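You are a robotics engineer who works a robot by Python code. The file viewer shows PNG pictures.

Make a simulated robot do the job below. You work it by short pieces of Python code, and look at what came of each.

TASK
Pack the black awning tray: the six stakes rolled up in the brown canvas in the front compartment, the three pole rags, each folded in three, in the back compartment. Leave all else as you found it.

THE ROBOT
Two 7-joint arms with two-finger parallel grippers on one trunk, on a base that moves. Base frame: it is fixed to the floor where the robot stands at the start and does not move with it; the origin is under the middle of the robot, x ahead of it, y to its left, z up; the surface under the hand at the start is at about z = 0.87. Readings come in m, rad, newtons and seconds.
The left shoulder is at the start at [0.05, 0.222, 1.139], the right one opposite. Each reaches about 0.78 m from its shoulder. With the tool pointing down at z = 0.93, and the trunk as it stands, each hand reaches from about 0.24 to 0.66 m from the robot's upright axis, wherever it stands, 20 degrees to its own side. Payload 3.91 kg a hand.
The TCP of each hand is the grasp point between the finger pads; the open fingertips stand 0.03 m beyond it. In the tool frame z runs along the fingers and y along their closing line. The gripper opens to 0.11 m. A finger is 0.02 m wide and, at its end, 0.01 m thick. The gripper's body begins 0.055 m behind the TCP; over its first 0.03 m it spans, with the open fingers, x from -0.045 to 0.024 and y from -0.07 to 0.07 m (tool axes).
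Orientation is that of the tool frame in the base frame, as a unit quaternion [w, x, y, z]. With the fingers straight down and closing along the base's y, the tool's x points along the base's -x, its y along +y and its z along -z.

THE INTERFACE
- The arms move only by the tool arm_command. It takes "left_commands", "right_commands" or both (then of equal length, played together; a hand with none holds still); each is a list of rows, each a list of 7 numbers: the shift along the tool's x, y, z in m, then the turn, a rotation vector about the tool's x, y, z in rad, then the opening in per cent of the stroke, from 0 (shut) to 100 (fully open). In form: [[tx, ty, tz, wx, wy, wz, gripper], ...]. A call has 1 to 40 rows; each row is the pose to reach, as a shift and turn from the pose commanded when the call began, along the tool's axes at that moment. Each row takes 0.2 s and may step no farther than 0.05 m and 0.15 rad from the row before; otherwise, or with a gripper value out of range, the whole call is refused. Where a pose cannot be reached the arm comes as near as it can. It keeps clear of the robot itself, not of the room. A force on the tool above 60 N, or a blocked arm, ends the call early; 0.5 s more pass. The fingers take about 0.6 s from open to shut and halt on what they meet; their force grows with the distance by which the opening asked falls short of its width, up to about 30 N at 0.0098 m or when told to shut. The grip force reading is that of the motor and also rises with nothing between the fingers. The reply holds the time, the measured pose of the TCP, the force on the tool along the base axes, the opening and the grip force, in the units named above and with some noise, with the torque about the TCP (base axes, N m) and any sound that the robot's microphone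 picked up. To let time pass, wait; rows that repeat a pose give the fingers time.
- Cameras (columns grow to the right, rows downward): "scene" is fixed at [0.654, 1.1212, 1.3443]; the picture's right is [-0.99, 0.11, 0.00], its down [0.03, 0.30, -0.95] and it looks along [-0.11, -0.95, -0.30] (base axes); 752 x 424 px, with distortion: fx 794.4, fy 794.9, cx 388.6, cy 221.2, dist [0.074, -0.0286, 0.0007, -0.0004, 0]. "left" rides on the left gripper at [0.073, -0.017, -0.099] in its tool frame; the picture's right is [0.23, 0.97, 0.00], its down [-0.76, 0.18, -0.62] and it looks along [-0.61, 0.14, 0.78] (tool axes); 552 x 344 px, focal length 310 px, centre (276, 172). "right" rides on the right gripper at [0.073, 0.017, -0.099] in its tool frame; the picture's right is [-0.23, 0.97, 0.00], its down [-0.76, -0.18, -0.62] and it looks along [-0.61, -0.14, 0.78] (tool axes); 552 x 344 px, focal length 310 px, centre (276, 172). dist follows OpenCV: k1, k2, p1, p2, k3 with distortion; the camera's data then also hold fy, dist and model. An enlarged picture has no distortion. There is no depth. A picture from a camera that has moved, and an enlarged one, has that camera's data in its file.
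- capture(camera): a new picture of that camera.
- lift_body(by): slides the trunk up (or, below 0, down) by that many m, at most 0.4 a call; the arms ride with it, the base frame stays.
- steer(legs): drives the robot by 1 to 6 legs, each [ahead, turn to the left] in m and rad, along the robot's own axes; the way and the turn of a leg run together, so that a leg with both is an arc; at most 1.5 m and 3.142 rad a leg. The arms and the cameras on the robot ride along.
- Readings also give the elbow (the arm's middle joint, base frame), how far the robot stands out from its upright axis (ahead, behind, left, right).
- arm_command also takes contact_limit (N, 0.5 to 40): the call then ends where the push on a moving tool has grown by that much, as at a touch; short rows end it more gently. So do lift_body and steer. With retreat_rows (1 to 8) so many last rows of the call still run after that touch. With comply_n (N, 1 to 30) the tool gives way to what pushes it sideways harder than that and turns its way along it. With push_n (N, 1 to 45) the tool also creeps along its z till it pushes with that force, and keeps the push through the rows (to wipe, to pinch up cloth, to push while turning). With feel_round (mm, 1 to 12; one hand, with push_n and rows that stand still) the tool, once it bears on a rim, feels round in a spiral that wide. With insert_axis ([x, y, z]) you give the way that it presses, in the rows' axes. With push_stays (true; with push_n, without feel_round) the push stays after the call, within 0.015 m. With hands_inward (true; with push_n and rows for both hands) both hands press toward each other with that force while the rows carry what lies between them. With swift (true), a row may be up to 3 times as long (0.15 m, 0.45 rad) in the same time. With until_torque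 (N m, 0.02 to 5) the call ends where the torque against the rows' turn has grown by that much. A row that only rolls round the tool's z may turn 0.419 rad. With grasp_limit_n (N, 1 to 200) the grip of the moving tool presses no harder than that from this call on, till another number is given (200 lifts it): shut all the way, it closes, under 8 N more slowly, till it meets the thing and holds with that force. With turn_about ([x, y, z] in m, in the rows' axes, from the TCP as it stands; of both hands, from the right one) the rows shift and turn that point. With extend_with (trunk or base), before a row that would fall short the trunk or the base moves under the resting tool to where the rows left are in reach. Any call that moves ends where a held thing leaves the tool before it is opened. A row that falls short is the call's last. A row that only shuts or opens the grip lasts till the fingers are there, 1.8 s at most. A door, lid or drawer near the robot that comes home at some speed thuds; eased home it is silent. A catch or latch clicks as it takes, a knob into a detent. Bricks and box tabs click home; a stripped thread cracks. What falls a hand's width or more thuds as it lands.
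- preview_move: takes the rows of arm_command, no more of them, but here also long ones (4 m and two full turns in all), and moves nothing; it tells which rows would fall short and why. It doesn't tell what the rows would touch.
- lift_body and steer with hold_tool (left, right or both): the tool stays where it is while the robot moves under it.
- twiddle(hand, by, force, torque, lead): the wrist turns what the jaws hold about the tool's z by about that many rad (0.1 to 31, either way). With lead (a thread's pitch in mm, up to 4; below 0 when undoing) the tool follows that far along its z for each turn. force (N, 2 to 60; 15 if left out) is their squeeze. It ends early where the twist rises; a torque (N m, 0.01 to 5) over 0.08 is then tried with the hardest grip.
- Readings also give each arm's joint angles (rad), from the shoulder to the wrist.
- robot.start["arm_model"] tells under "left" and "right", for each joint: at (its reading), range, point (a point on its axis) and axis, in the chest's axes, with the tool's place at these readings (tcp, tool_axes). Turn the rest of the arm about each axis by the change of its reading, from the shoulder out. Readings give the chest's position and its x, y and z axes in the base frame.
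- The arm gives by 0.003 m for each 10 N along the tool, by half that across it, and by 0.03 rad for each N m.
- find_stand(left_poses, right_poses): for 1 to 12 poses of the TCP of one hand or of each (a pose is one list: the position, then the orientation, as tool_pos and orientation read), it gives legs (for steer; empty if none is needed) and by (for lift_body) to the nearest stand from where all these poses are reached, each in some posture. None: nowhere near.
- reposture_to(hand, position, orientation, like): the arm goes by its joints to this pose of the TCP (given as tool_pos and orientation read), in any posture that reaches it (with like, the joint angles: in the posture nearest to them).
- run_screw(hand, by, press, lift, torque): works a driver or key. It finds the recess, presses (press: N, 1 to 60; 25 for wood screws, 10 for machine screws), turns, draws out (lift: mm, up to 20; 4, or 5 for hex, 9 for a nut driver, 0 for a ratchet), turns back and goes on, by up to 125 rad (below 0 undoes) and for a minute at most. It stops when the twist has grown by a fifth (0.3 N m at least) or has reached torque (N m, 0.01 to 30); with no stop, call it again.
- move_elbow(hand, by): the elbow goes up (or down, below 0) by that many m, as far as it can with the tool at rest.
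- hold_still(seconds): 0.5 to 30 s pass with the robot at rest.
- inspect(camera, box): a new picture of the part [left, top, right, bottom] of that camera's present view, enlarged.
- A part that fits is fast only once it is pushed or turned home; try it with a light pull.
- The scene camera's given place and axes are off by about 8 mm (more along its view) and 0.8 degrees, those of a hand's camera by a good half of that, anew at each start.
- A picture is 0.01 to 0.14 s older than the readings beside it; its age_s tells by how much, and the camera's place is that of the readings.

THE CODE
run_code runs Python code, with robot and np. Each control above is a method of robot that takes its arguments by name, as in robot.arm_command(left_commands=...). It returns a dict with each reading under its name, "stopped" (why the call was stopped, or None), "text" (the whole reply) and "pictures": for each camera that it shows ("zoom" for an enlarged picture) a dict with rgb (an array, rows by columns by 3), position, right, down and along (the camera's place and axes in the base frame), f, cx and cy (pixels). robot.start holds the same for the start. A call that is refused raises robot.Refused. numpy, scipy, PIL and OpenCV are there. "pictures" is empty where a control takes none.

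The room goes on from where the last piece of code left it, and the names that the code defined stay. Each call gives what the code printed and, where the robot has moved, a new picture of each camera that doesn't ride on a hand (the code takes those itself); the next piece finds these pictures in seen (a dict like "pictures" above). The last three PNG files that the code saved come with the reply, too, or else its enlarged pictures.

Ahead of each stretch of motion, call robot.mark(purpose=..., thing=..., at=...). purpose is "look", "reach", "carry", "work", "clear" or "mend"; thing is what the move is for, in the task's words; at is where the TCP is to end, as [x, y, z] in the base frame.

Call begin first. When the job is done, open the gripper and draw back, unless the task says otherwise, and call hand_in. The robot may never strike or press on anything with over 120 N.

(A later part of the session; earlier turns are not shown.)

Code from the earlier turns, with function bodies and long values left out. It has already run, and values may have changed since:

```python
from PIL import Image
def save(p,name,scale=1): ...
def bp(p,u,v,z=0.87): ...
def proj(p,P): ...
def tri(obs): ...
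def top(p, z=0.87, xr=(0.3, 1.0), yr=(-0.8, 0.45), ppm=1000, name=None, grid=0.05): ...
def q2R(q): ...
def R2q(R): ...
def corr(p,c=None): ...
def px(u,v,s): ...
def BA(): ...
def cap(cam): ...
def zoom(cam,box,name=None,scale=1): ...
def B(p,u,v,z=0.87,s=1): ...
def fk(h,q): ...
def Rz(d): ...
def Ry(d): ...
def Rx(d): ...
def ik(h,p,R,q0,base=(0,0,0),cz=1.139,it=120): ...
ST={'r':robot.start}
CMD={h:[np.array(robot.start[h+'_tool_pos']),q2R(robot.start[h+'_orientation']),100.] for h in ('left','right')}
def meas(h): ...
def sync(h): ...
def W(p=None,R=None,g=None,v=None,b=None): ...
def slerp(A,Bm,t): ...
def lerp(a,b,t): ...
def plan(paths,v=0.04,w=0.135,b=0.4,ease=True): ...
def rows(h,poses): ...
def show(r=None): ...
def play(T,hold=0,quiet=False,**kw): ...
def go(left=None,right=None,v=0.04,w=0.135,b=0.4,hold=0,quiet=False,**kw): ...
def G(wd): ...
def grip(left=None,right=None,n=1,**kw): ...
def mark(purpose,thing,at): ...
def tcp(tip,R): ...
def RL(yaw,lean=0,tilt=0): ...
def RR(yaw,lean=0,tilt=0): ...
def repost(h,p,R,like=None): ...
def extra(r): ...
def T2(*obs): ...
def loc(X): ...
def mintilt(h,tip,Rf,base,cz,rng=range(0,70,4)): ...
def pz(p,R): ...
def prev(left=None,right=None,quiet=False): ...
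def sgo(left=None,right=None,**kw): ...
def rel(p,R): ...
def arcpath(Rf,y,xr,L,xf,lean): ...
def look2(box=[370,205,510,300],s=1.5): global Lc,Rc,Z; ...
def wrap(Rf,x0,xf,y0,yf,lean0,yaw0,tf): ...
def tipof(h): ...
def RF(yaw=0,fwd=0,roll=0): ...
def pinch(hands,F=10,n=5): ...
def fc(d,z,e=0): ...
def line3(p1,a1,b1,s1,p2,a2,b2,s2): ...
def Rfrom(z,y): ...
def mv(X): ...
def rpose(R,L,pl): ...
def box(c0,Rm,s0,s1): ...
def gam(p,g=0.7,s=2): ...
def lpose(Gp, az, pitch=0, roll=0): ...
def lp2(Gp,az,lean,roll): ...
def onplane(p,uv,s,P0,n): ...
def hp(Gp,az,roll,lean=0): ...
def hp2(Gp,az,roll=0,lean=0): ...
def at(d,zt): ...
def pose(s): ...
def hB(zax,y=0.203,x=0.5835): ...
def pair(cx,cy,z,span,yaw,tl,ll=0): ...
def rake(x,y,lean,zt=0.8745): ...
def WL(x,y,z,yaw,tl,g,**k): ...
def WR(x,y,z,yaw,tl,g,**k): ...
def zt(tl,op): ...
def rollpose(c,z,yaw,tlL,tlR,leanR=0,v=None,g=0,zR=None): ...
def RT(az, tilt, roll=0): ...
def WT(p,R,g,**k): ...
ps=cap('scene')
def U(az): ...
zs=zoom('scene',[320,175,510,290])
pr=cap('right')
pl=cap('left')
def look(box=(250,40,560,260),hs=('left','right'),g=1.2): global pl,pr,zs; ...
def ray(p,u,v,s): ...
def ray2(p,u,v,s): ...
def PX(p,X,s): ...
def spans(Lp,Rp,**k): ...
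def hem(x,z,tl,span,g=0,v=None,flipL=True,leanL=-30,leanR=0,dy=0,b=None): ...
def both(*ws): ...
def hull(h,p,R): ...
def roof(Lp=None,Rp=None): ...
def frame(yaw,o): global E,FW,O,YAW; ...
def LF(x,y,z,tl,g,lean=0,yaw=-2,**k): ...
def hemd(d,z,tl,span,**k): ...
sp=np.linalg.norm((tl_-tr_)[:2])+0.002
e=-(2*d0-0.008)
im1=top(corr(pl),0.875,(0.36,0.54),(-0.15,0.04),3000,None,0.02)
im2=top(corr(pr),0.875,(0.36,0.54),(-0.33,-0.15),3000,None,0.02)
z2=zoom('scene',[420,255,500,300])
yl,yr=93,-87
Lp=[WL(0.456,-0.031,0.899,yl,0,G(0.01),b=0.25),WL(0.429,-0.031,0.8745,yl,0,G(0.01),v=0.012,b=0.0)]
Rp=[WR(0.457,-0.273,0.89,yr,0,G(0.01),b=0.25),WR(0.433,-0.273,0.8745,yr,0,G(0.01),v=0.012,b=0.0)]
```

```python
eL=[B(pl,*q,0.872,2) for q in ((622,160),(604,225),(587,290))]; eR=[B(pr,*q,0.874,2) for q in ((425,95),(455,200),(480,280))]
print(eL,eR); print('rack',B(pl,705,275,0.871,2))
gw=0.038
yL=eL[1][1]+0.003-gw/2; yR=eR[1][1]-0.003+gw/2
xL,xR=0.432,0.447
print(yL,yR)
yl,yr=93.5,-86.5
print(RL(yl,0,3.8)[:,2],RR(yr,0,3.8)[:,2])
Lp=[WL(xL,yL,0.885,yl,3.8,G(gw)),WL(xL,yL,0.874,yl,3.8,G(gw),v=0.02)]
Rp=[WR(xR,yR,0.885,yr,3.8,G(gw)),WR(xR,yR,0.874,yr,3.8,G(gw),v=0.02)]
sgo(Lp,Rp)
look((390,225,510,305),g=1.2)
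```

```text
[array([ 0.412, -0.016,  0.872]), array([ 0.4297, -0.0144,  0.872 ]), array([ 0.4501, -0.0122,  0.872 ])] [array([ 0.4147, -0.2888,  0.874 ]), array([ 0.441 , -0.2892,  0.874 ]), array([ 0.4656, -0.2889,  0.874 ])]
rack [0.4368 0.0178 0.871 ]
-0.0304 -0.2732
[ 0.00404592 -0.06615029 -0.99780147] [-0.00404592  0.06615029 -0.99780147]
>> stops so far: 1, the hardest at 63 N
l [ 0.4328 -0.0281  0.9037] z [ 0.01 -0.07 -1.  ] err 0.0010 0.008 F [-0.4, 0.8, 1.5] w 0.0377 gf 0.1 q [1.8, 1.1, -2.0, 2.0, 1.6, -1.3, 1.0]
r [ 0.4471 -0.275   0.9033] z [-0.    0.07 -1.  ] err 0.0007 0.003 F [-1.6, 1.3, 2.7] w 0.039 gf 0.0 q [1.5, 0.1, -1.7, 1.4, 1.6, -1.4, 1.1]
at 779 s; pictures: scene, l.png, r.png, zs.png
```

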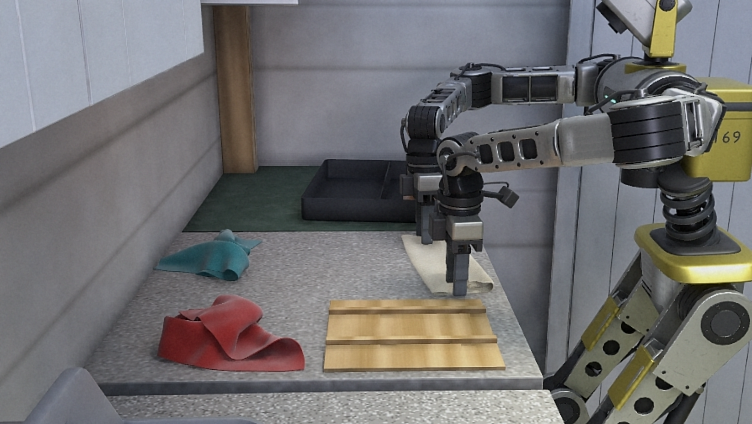

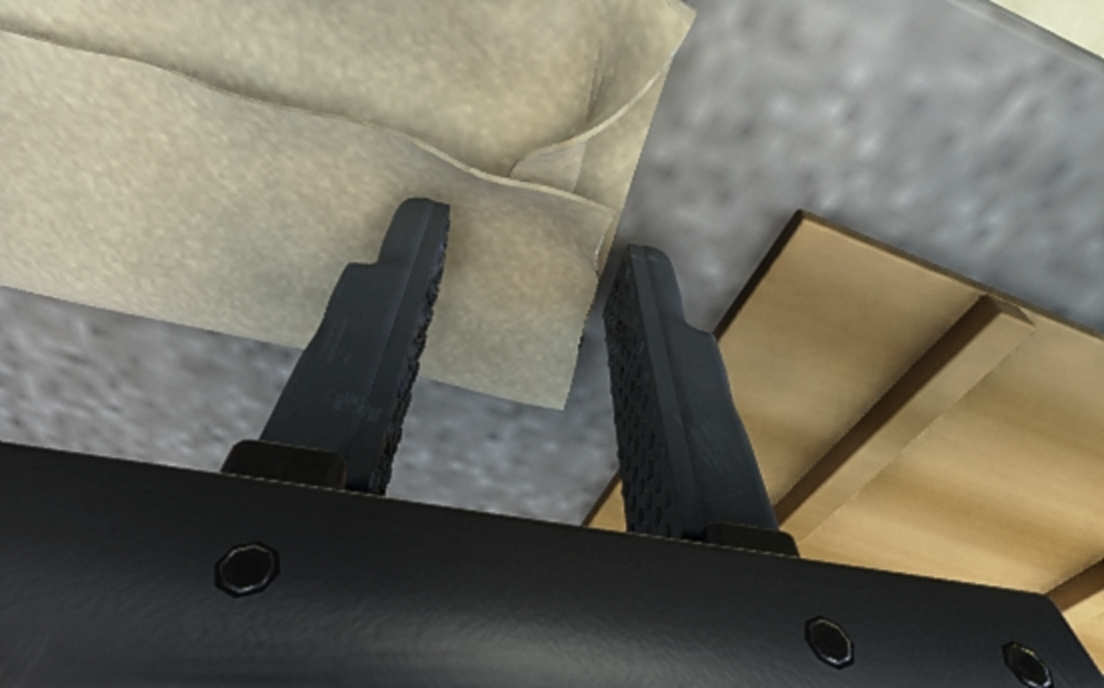

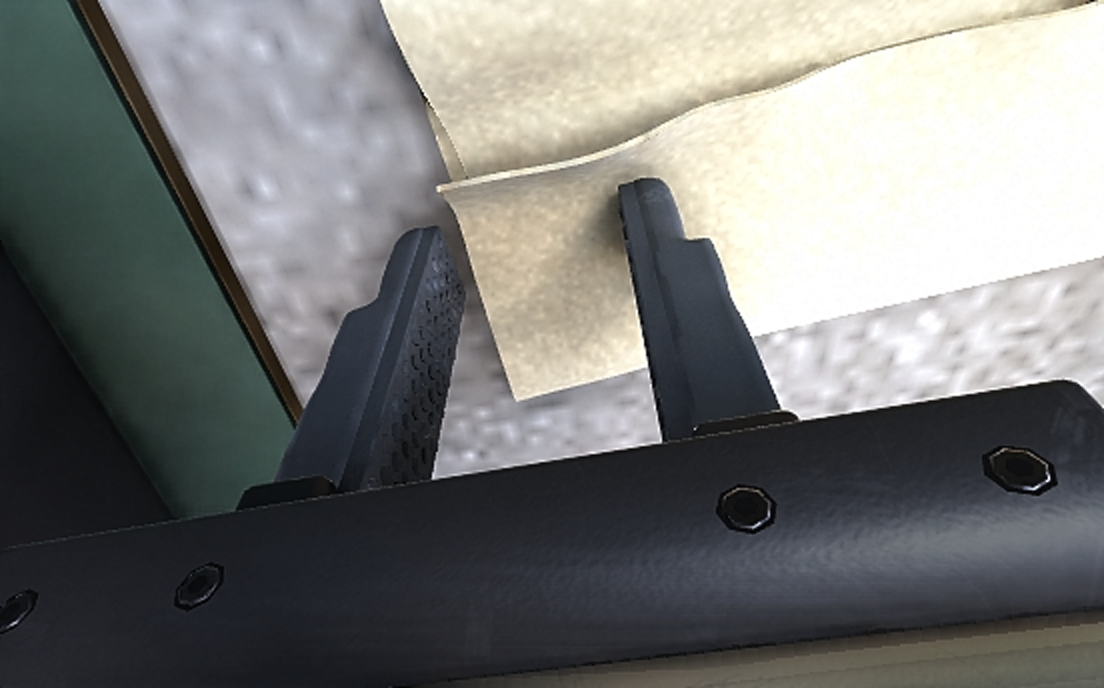

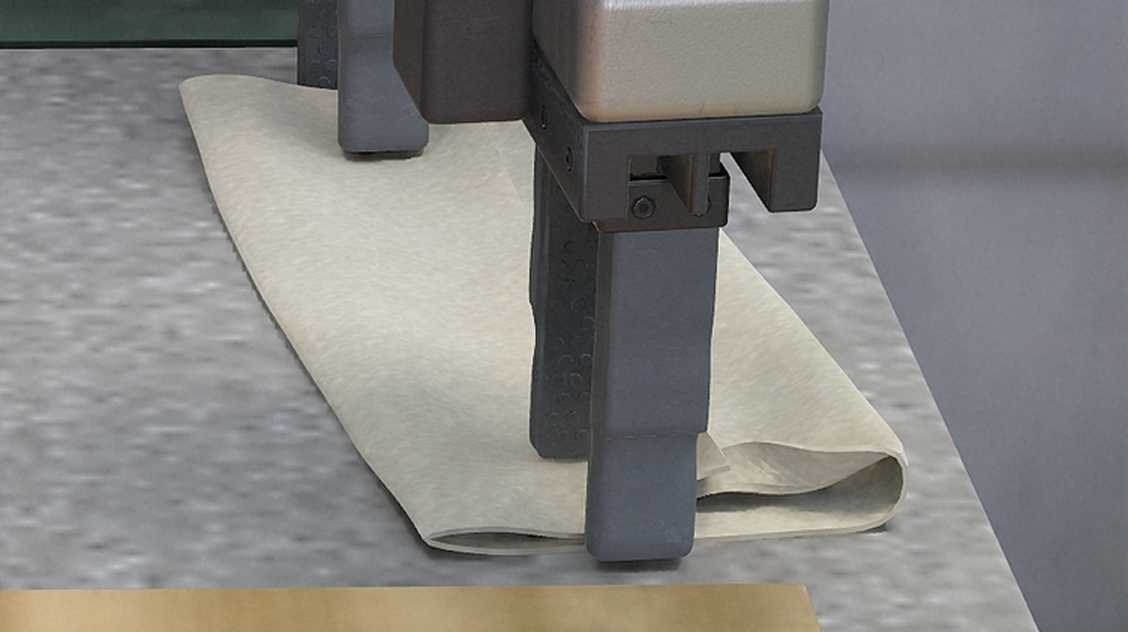

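```python
def scoop(dirs,gw,F=9,n=3,end=0.006):
    T={}
    for h,dv in dirs.items():
        p,R,g=CMD[h]; L=[(p,R,g)]*n
        ws=list(np.linspace(gw,0.013,4)[1:])
        for w_ in ws: L.append((p+dv*(gw-w_)/2,R,G(w_)))
        L+= [(p+dv*(gw-end)/2,R,0)]*2
        T[h]=L
    r=play(T,push_n=F,quiet=True)
    for h in dirs:
        p,R=meas(h);f=np.array(r[h+'_wrist_force'])
        CMD[h][0]=p+R[:,2]*0.0003*max(0,-f@R[:,2])
    show(r);return r
scoop({'left':U(3.5-90),'right':U(3.5+90)},gw)
look((390,225,510,305),g=1.2)
```

```text
>> stops so far: 1, the hardest at 63 N
l [ 0.4334 -0.0444  0.9019] z [ 0.01 -0.07 -1.  ] err 0.0030 0.008 F [1.7, 3.6, 9.8] w 0.0053 gf 6.4 q [1.8, 1.1, -2.0, 2.0, 1.6, -1.3, 1.0]
r [ 0.4461 -0.2592  0.9024] z [ 0.    0.06 -1.  ] err 0.0024 0.007 F [-2.0, -4.1, 7.8] w 0.004 gf 29.8 q [1.5, 0.1, -1.7, 1.4, 1.6, -1.4, 1.1]
at 781 s; pictures: scene, l.png, r.png, zs.png
```

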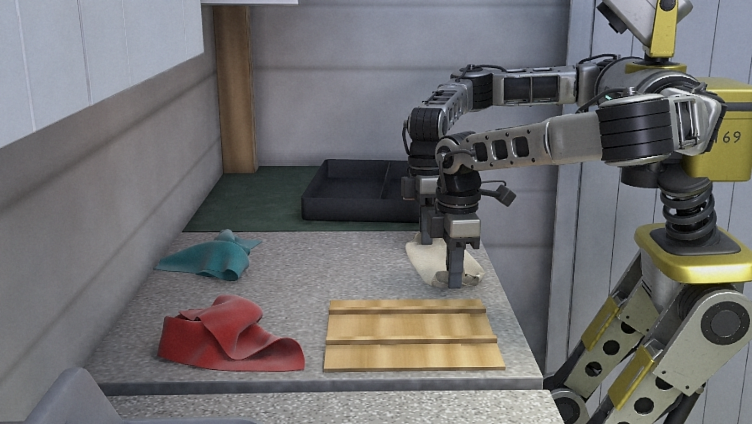

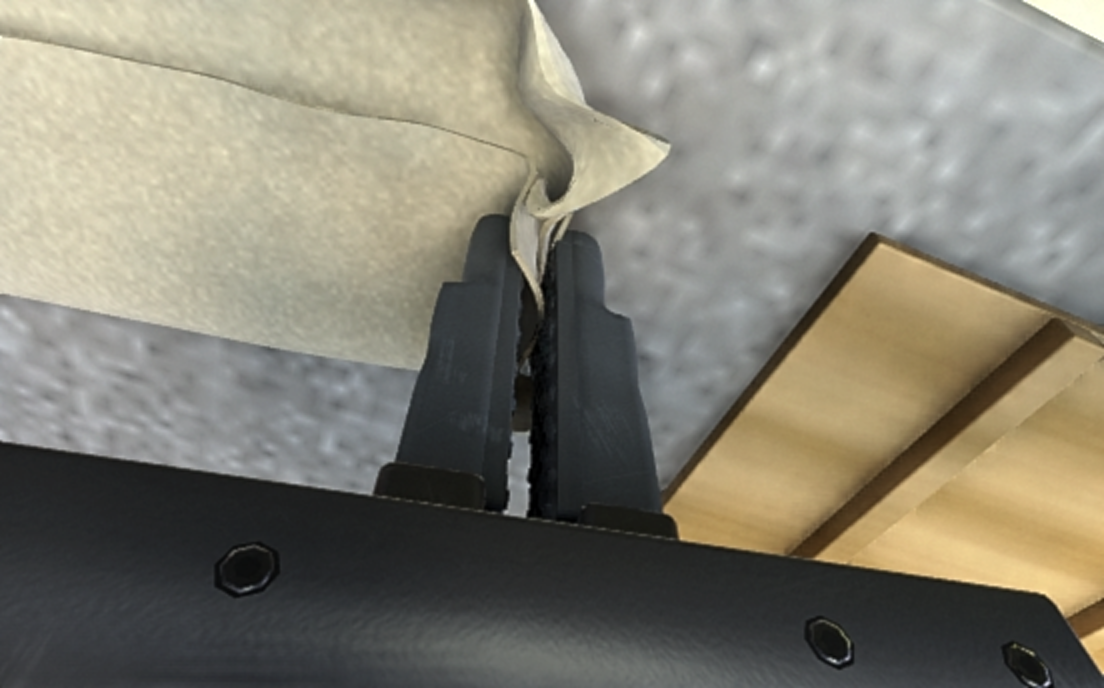

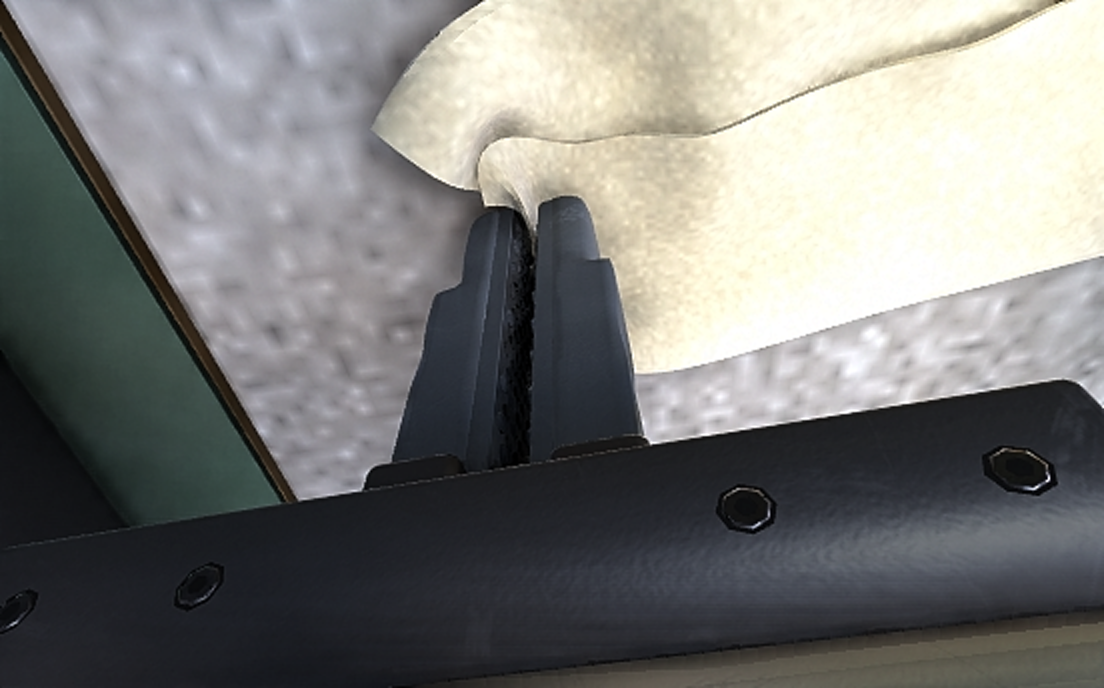

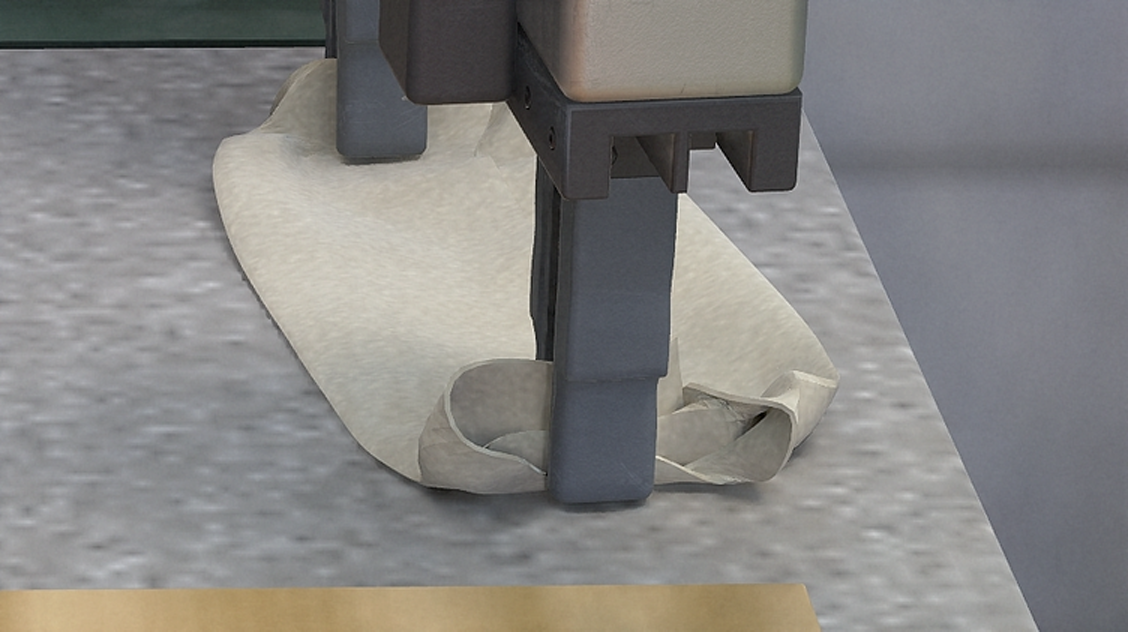

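```python
zt=zoom('scene',[290,145,460,240]); Image.fromarray(gam(zt,0.6,1.5)).save('zt.png')
print(tipof('left'),tipof('right'),np.linalg.norm(tipof('left')-tipof('right')))
im=top(corr(ps),0.92,(0.32,0.72),(-0.8,-0.32),2000,None,0.05); Image.fromarray(((im/255.)**0.6*255).astype(np.uint8)).save('t.png')
```

```text
[ 0.43355767 -0.04658734  0.86897313] [ 0.44598364 -0.25706077  0.87005569] 0.21084269468503966
at 781 s; pictures: zt.png, t.png
```

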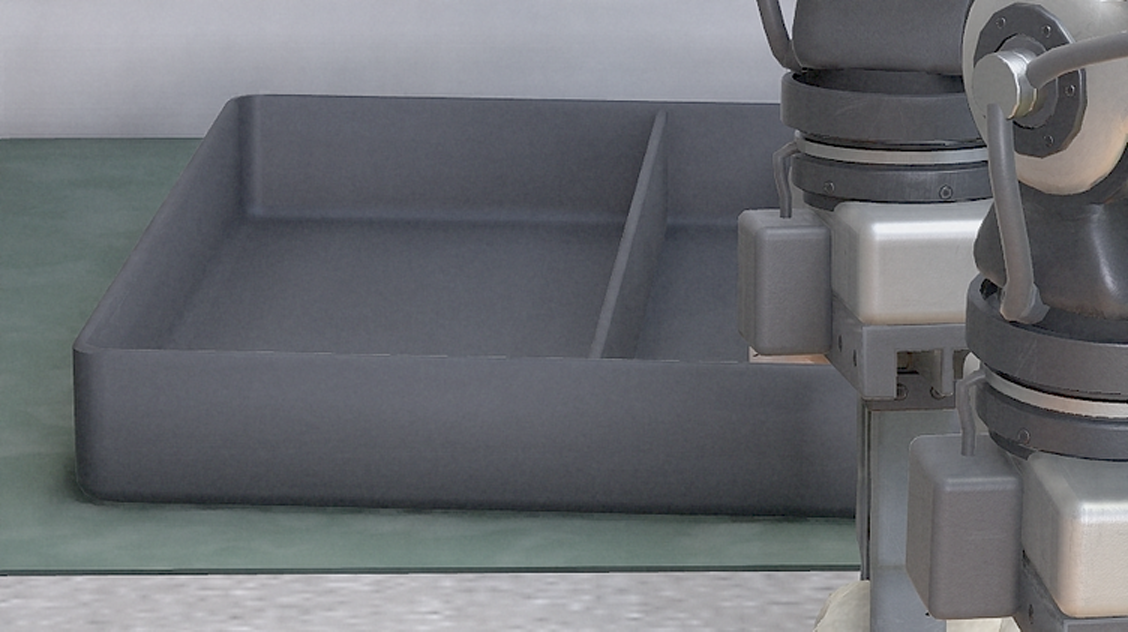

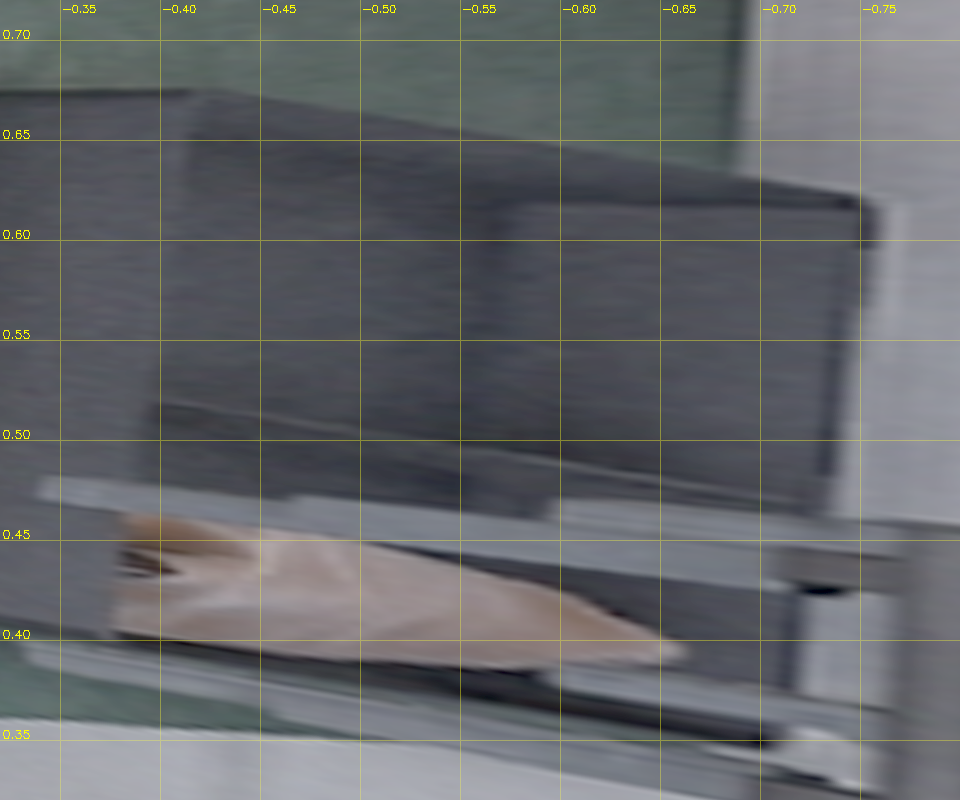

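```python
TC=np.array([0.570,-0.575,0]); TY=-9.0
def ends(c,z,yaw,span,tL=0,tR=0,oL=4,oR=4,g=0,v=None,b=None,zR=None):
    # t: wrist back towards the robot (deg), o: wrist outward along the strip
    e=U(yaw+90); c=np.array([c[0],c[1],0.])
    a=c+e*span/2+[0,0,z]; bb=c-e*span/2+[0,0,z if zR is None else zR]
    return WL(*a,yaw+90,oL,g,lean=tL,v=v,b=b),WR(*bb,yaw-90,oR,g,lean=tR,v=v,b=b)
c0=(tipof('left')+tipof('right'))/2; sp=0.214
ct=TC+U(TY)*0.019
Lp,Rp=both(ends(c0,0.905,3.4,sp,0,0,6,6,v=0.025),ends(c0+[0.025,-0.08,0],0.975,1,sp,3,0,10,8),ends(ct+[-0.01,0.04,0],0.98,TY+1,sp,24,10,10,0),ends(ct,0.94,TY,sp,27,12,8,-2))
Lf,Rf=both(ends(ct,0.884,TY,sp,27,12,7,-2,zR=0.881))
prev(Lp+Lf,Rp+Rf); roof(Lp+Lf,Rp+Rf)
for h,w_ in (('left',Lf[0]),('right',Rf[0])):
    P=hull(h,w_['p'],w_['R']); print(h,np.round(P[P[:,2]<0.955],3))
```

```text
every row is in reach
left max x above 1.275: 0.000  max z beyond 0.55: 1.204  min z of body 0.940
right max x above 1.275: 0.000  max z beyond 0.55: 1.238  min z of body 0.957
left [[ 0.558 -0.386  0.94 ]
 [ 0.468 -0.48   0.947]
 [ 0.474 -0.441  0.943]]
right []
at 781 s; pictures: scene
```

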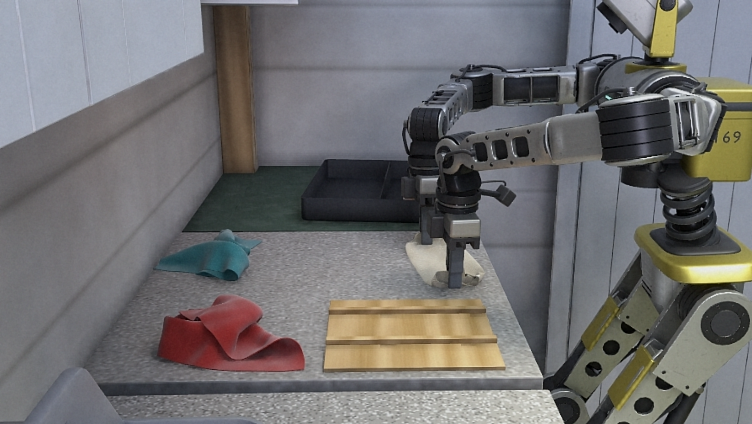

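```python
mark('carry','white pole rag, folded',Rf[0]['p'])
l_,r_=both(ends(c0,0.90,3.4,sp,0,0,6,6,v=0.025),ends(c0+[0.012,-0.03,0],0.96,2,sp,2,0,10,8))
sgo(l_,r_); sync('left'); sync('right')
look((370,150,530,300),g=1.2)
```

```text
>> stops so far: 1, the hardest at 63 N
l [ 0.4465 -0.0691  0.9898] z [ 0.04 -0.17 -0.98] err 0.0007 0.004 F [-2.6, 0.5, -0.4] w 0.005 gf 6.1 q [2.0, 1.1, -1.9, 1.9, 1.8, -1.4, 1.0]
r [ 0.4552 -0.2935  0.9892] z [ 0.    0.14 -0.99] err 0.0009 0.007 F [-1.3, 1.8, -1.7] w 0.0037 gf 30.0 q [1.6, 0.2, -1.5, 1.4, 1.7, -1.5, 1.1]
at 783 s; pictures: scene, l.png, r.png, zs.png
```

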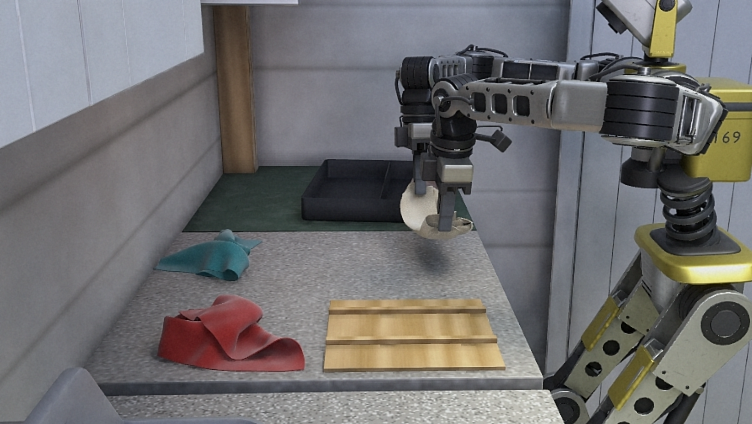

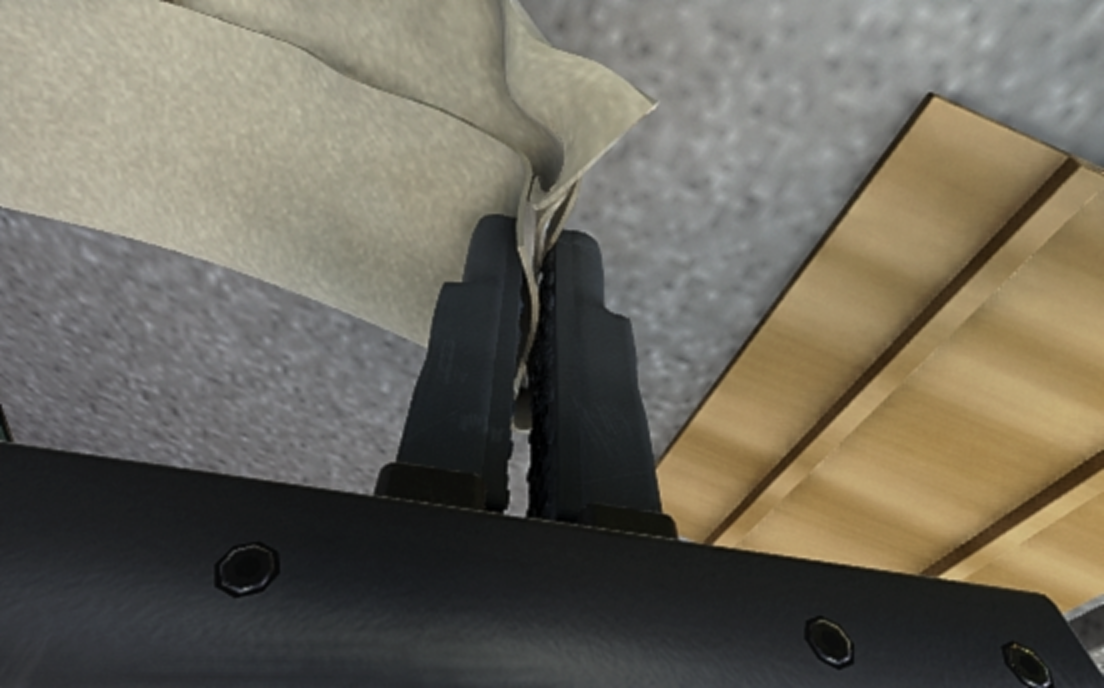

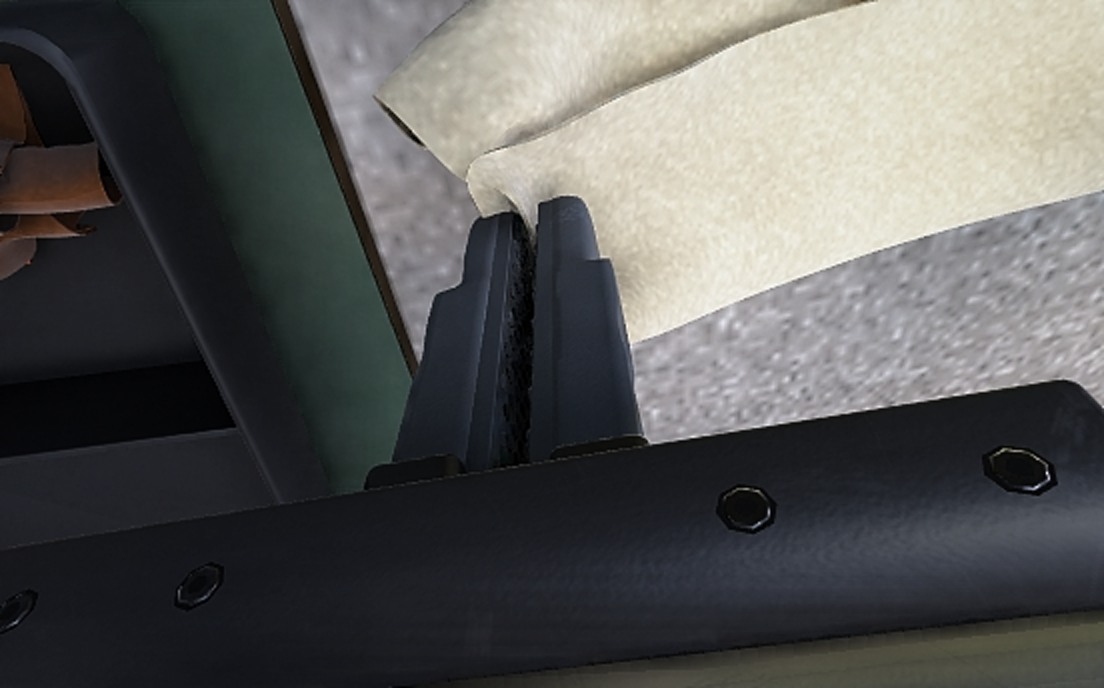

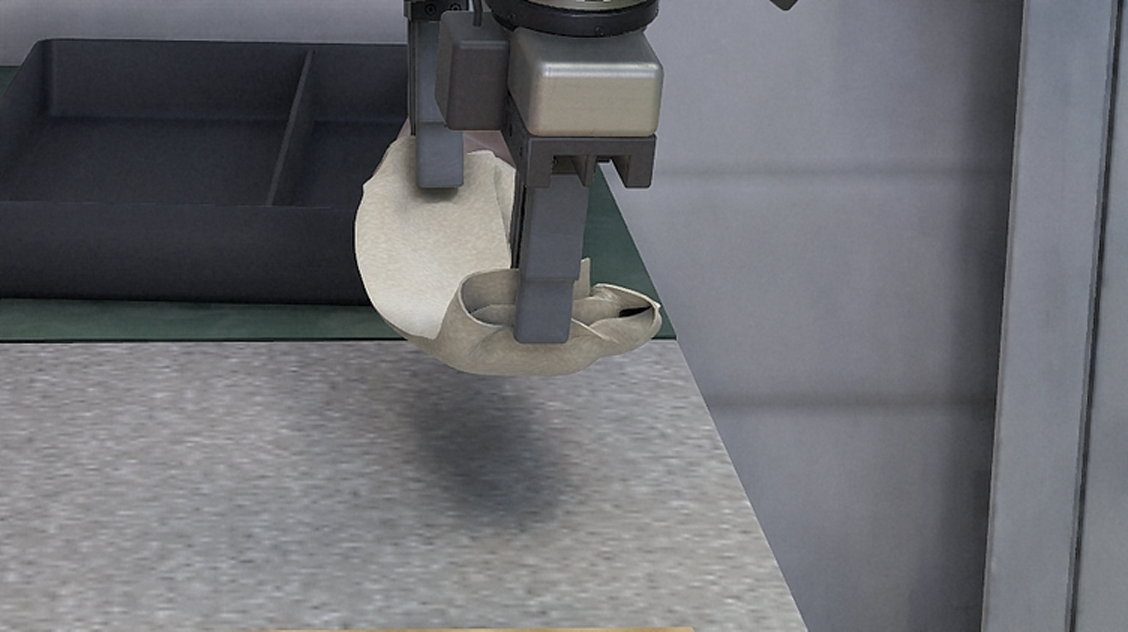

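```python
sp=0.224
Lp,Rp=both(ends(c0+[0.045,-0.13,0],0.988,0,sp,8,2,10,7),ends(ct+[-0.008,0.03,0],0.985,TY+1,sp,25,10,9,0),ends(ct,0.94,TY,sp,27,12,8,-2))
sgo(Lp,Rp)
look((280,100,480,240),g=0.9)
print(ST['r']['right_elbow'])
```

```text
>> stops so far: 1, the hardest at 63 N
l [ 0.5934 -0.4623  0.9659] z [ 0.43 -0.2  -0.88] err 0.0009 0.007 F [-0.4, -0.7, 0.8] w 0.005 gf 6.0 q [1.6, -0.4, -1.8, 0.5, 1.6, -1.1, 0.9]
r [ 0.5655 -0.6864  0.9683] z [ 0.2  -0.06 -0.98] err 0.0011 0.005 F [-1.6, 1.1, 2.3] w 0.0037 gf 30.1 q [1.6, 0.7, -1.6, 0.9, 1.5, -1.4, 0.3]
[0.24, -0.691, 1.142]
at 786 s; pictures: scene, l.png, r.png, zs.png
```

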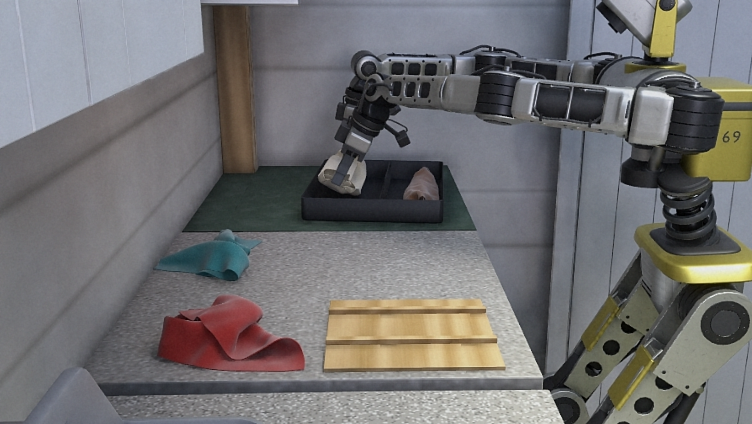

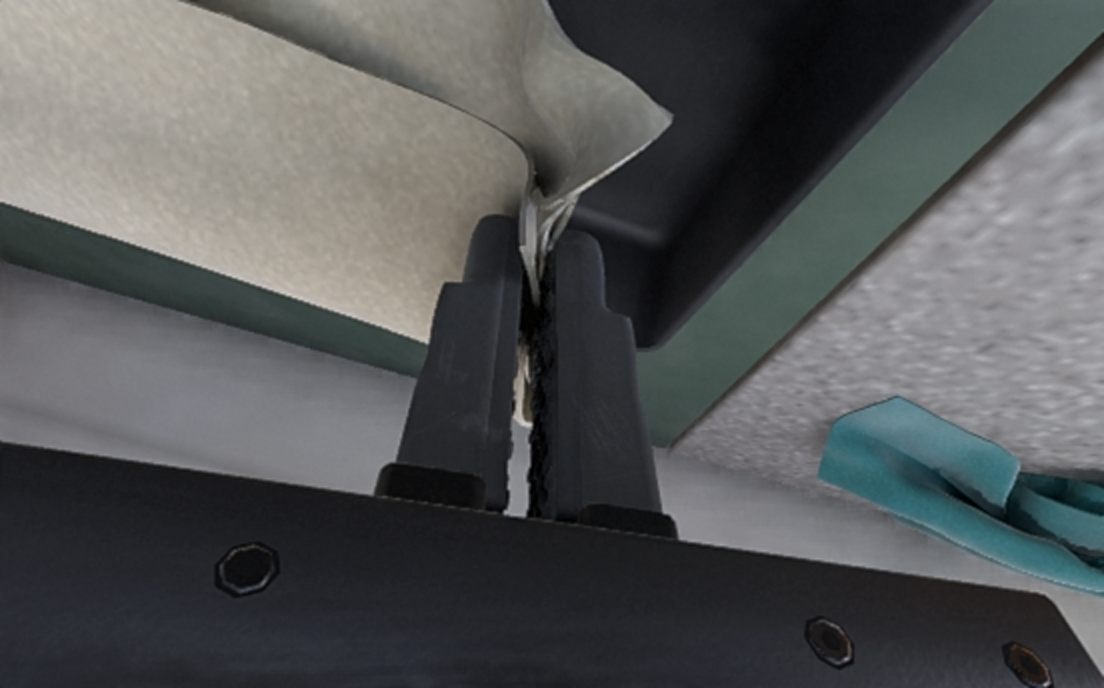

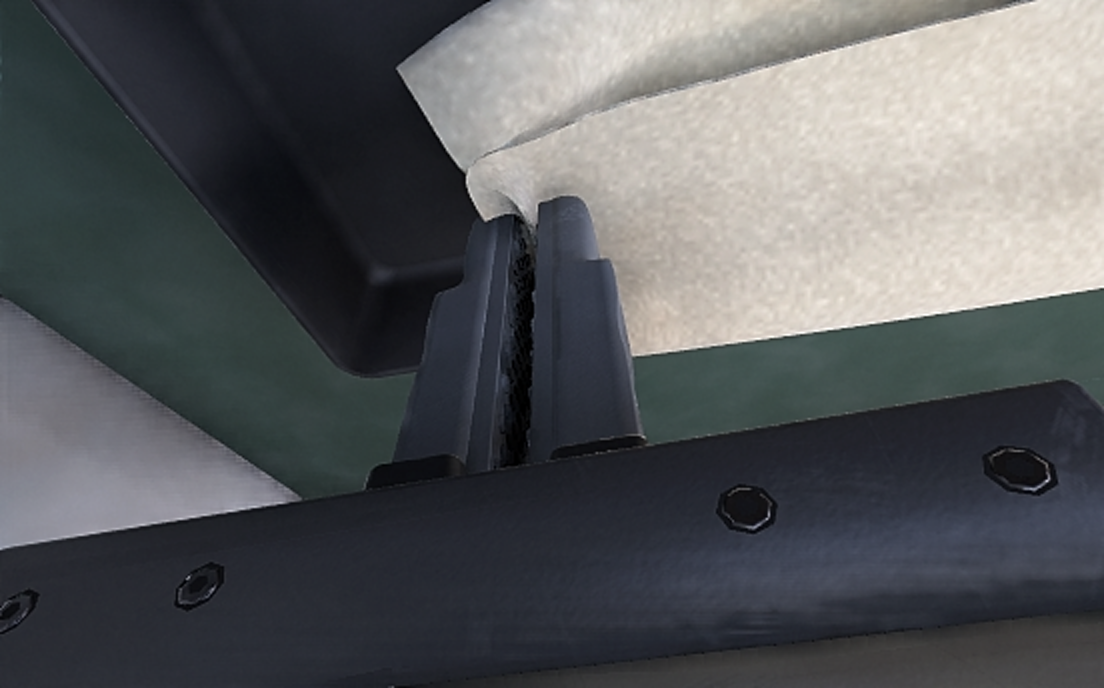

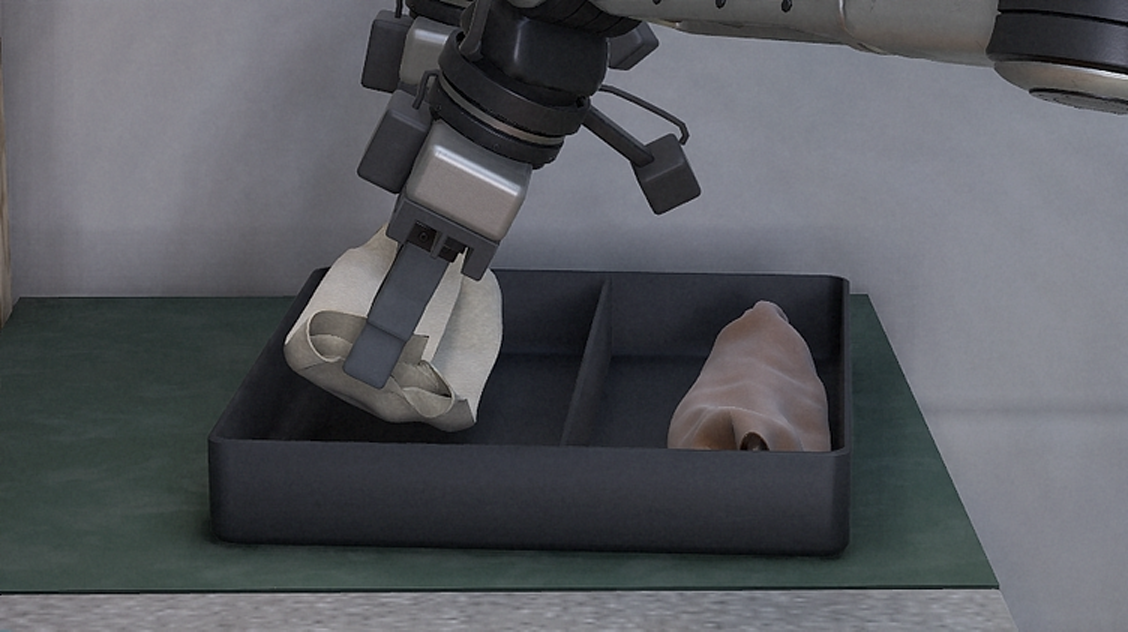

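```python
print(B(pl,655,349,0.92,2),B(pl,990,0,0.92,2),B(pr,345,372,0.92,2),B(pr,35,0,0.92,2))
for q in (B(pl,655,349,0.92,2),B(pl,990,0,0.92,2),B(pr,345,372,0.92,2),B(pr,35,0,0.92,2)): print(np.round([(q-TC)@U(TY),(q-TC)@U(TY+90)],4))
Lp,Rp=both(ends(ct-U(TY)*0.008,0.912,TY,sp,27,12,7,-2),ends(ct+U(TY)*0.002,0.887,TY,sp+0.002,26,11,6,-2,zR=0.884,v=0.015))
sgo(Lp,Rp)
look((280,120,480,240),g=0.9)
```

```text
[ 0.6709 -0.4296  0.92  ] [ 0.5438 -0.4073  0.92  ] [ 0.6139 -0.7761  0.92  ] [ 0.4949 -0.7592  0.92  ]
[0.0769 0.1594]
[-0.0521  0.1615]
[ 0.0748 -0.1918]
[-0.0454 -0.1937]
left hand would fall short: row 2 (row 2: joint 2 at its end (1 is at the shoulder); short by 0.008 m and 0.017 rad; no clear posture reaches the last pose from here; it does with the base 0.1 m ahead and 0.0 to the left; it does with the tool turned by [-0.087, -0.506, 0.052] rad about the base axes; with extend_with the robot looks for a place from which the rows are in reach)
Traceback (most recent call last):
  File "code274", line 4, in <module>
    sgo(Lp,Rp)
    ~~~^^^^^^^
  File "code24", line 14, in sgo
    if not prev(left,right,True): raise Exception('out of reach')
                                  ^^^^^^^^^^^^^^^^^^^^^^^^^^^^^^^
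Exception: out of reach
at 786 s; pictures: scene
```

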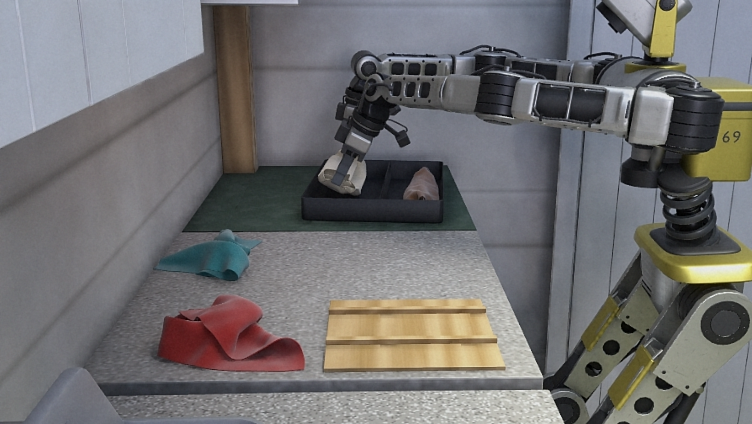

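```python
import io,contextlib
def okq(L=None,R=None):
    with contextlib.redirect_stdout(io.StringIO()): return prev(L,R,True)
TC=TC-U(TY+90)*0.016; print(TC)
for off in (0.019,0.012,0.0):
  for de in (0.0,0.008):
    for o in (4,8,12):
        res=[]
        for t in (24,28,32,36):
            l_,r_=ends(TC+U(TY)*off+U(TY+90)*de,0.887,TY,0.226,t,11,o,-2)
            res.append(int(okq([l_])))
        print(off,de,o,res)
```

```text
[ 0.56749705 -0.59080301  0.        ]
0.019 0.0 4 [0, 0, 0, 1]
0.019 0.0 8 [0, 0, 1, 1]
0.019 0.0 12 [0, 1, 1, 1]
0.019 0.008 4 [0, 0, 1, 1]
0.019 0.008 8 [0, 1, 1, 1]
0.019 0.008 12 [1, 1, 1, 1]
0.012 0.0 4 [0, 0, 1, 1]
0.012 0.0 8 [0, 1, 1, 1]
0.012 0.0 12 [1, 1, 1, 1]
0.012 0.008 4 [0, 0, 1, 1]
0.012 0.008 8 [0, 1, 1, 1]
0.012 0.008 12 [1, 1, 1, 1]
0.0 0.0 4 [0, 1, 1, 1]
0.0 0.0 8 [1, 1, 1, 1]
0.0 0.0 12 [1, 1, 1, 1]
0.0 0.008 4 [0, 1, 1, 1]
0.0 0.008 8 [1, 1, 1, 1]
0.0 0.008 12 [1, 1, 1, 1]
at 786 s; pictures: scene
```

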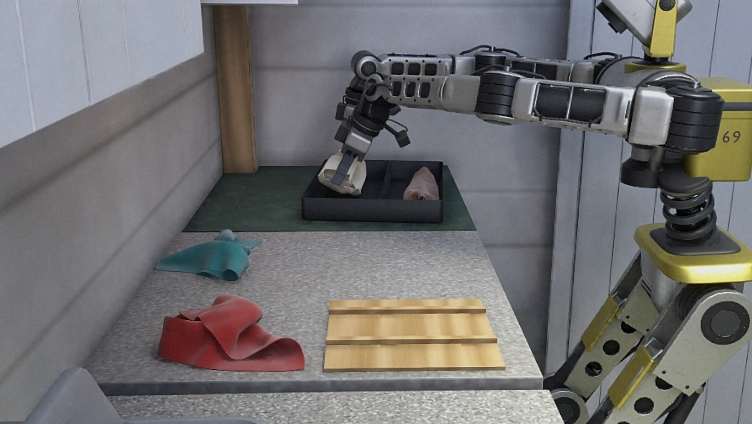

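```python
ct=TC+U(TY)*0.018+U(TY+90)*0.004
Lp,Rp=both(ends(ct-U(TY)*0.008,0.912,TY,sp,27,12,10,-2),ends(ct,0.887,TY,sp+0.002,27,11,11,-2,zR=0.883,v=0.015))
sgo(Lp,Rp)
look((280,120,480,240),g=0.9)
print(ST['r']['right_elbow'])
```

```text
>> stops so far: 1, the hardest at 63 N
l [ 0.591  -0.4716  0.9126] z [ 0.42 -0.24 -0.87] err 0.0010 0.005 F [-1.2, -1.0, 1.5] w 0.0053 gf 6.5 q [1.5, -0.4, -1.8, 0.4, 1.5, -1.0, 0.9]
r [ 0.5625 -0.6986  0.912 ] z [ 0.18 -0.07 -0.98] err 0.0009 0.008 F [-2.1, 0.7, 3.3] w 0.0037 gf 30.0 q [1.5, 0.7, -1.6, 0.9, 1.5, -1.3, 0.2]
[0.241, -0.689, 1.12]
at 788 s; pictures: scene, l.png, r.png, zs.png
```

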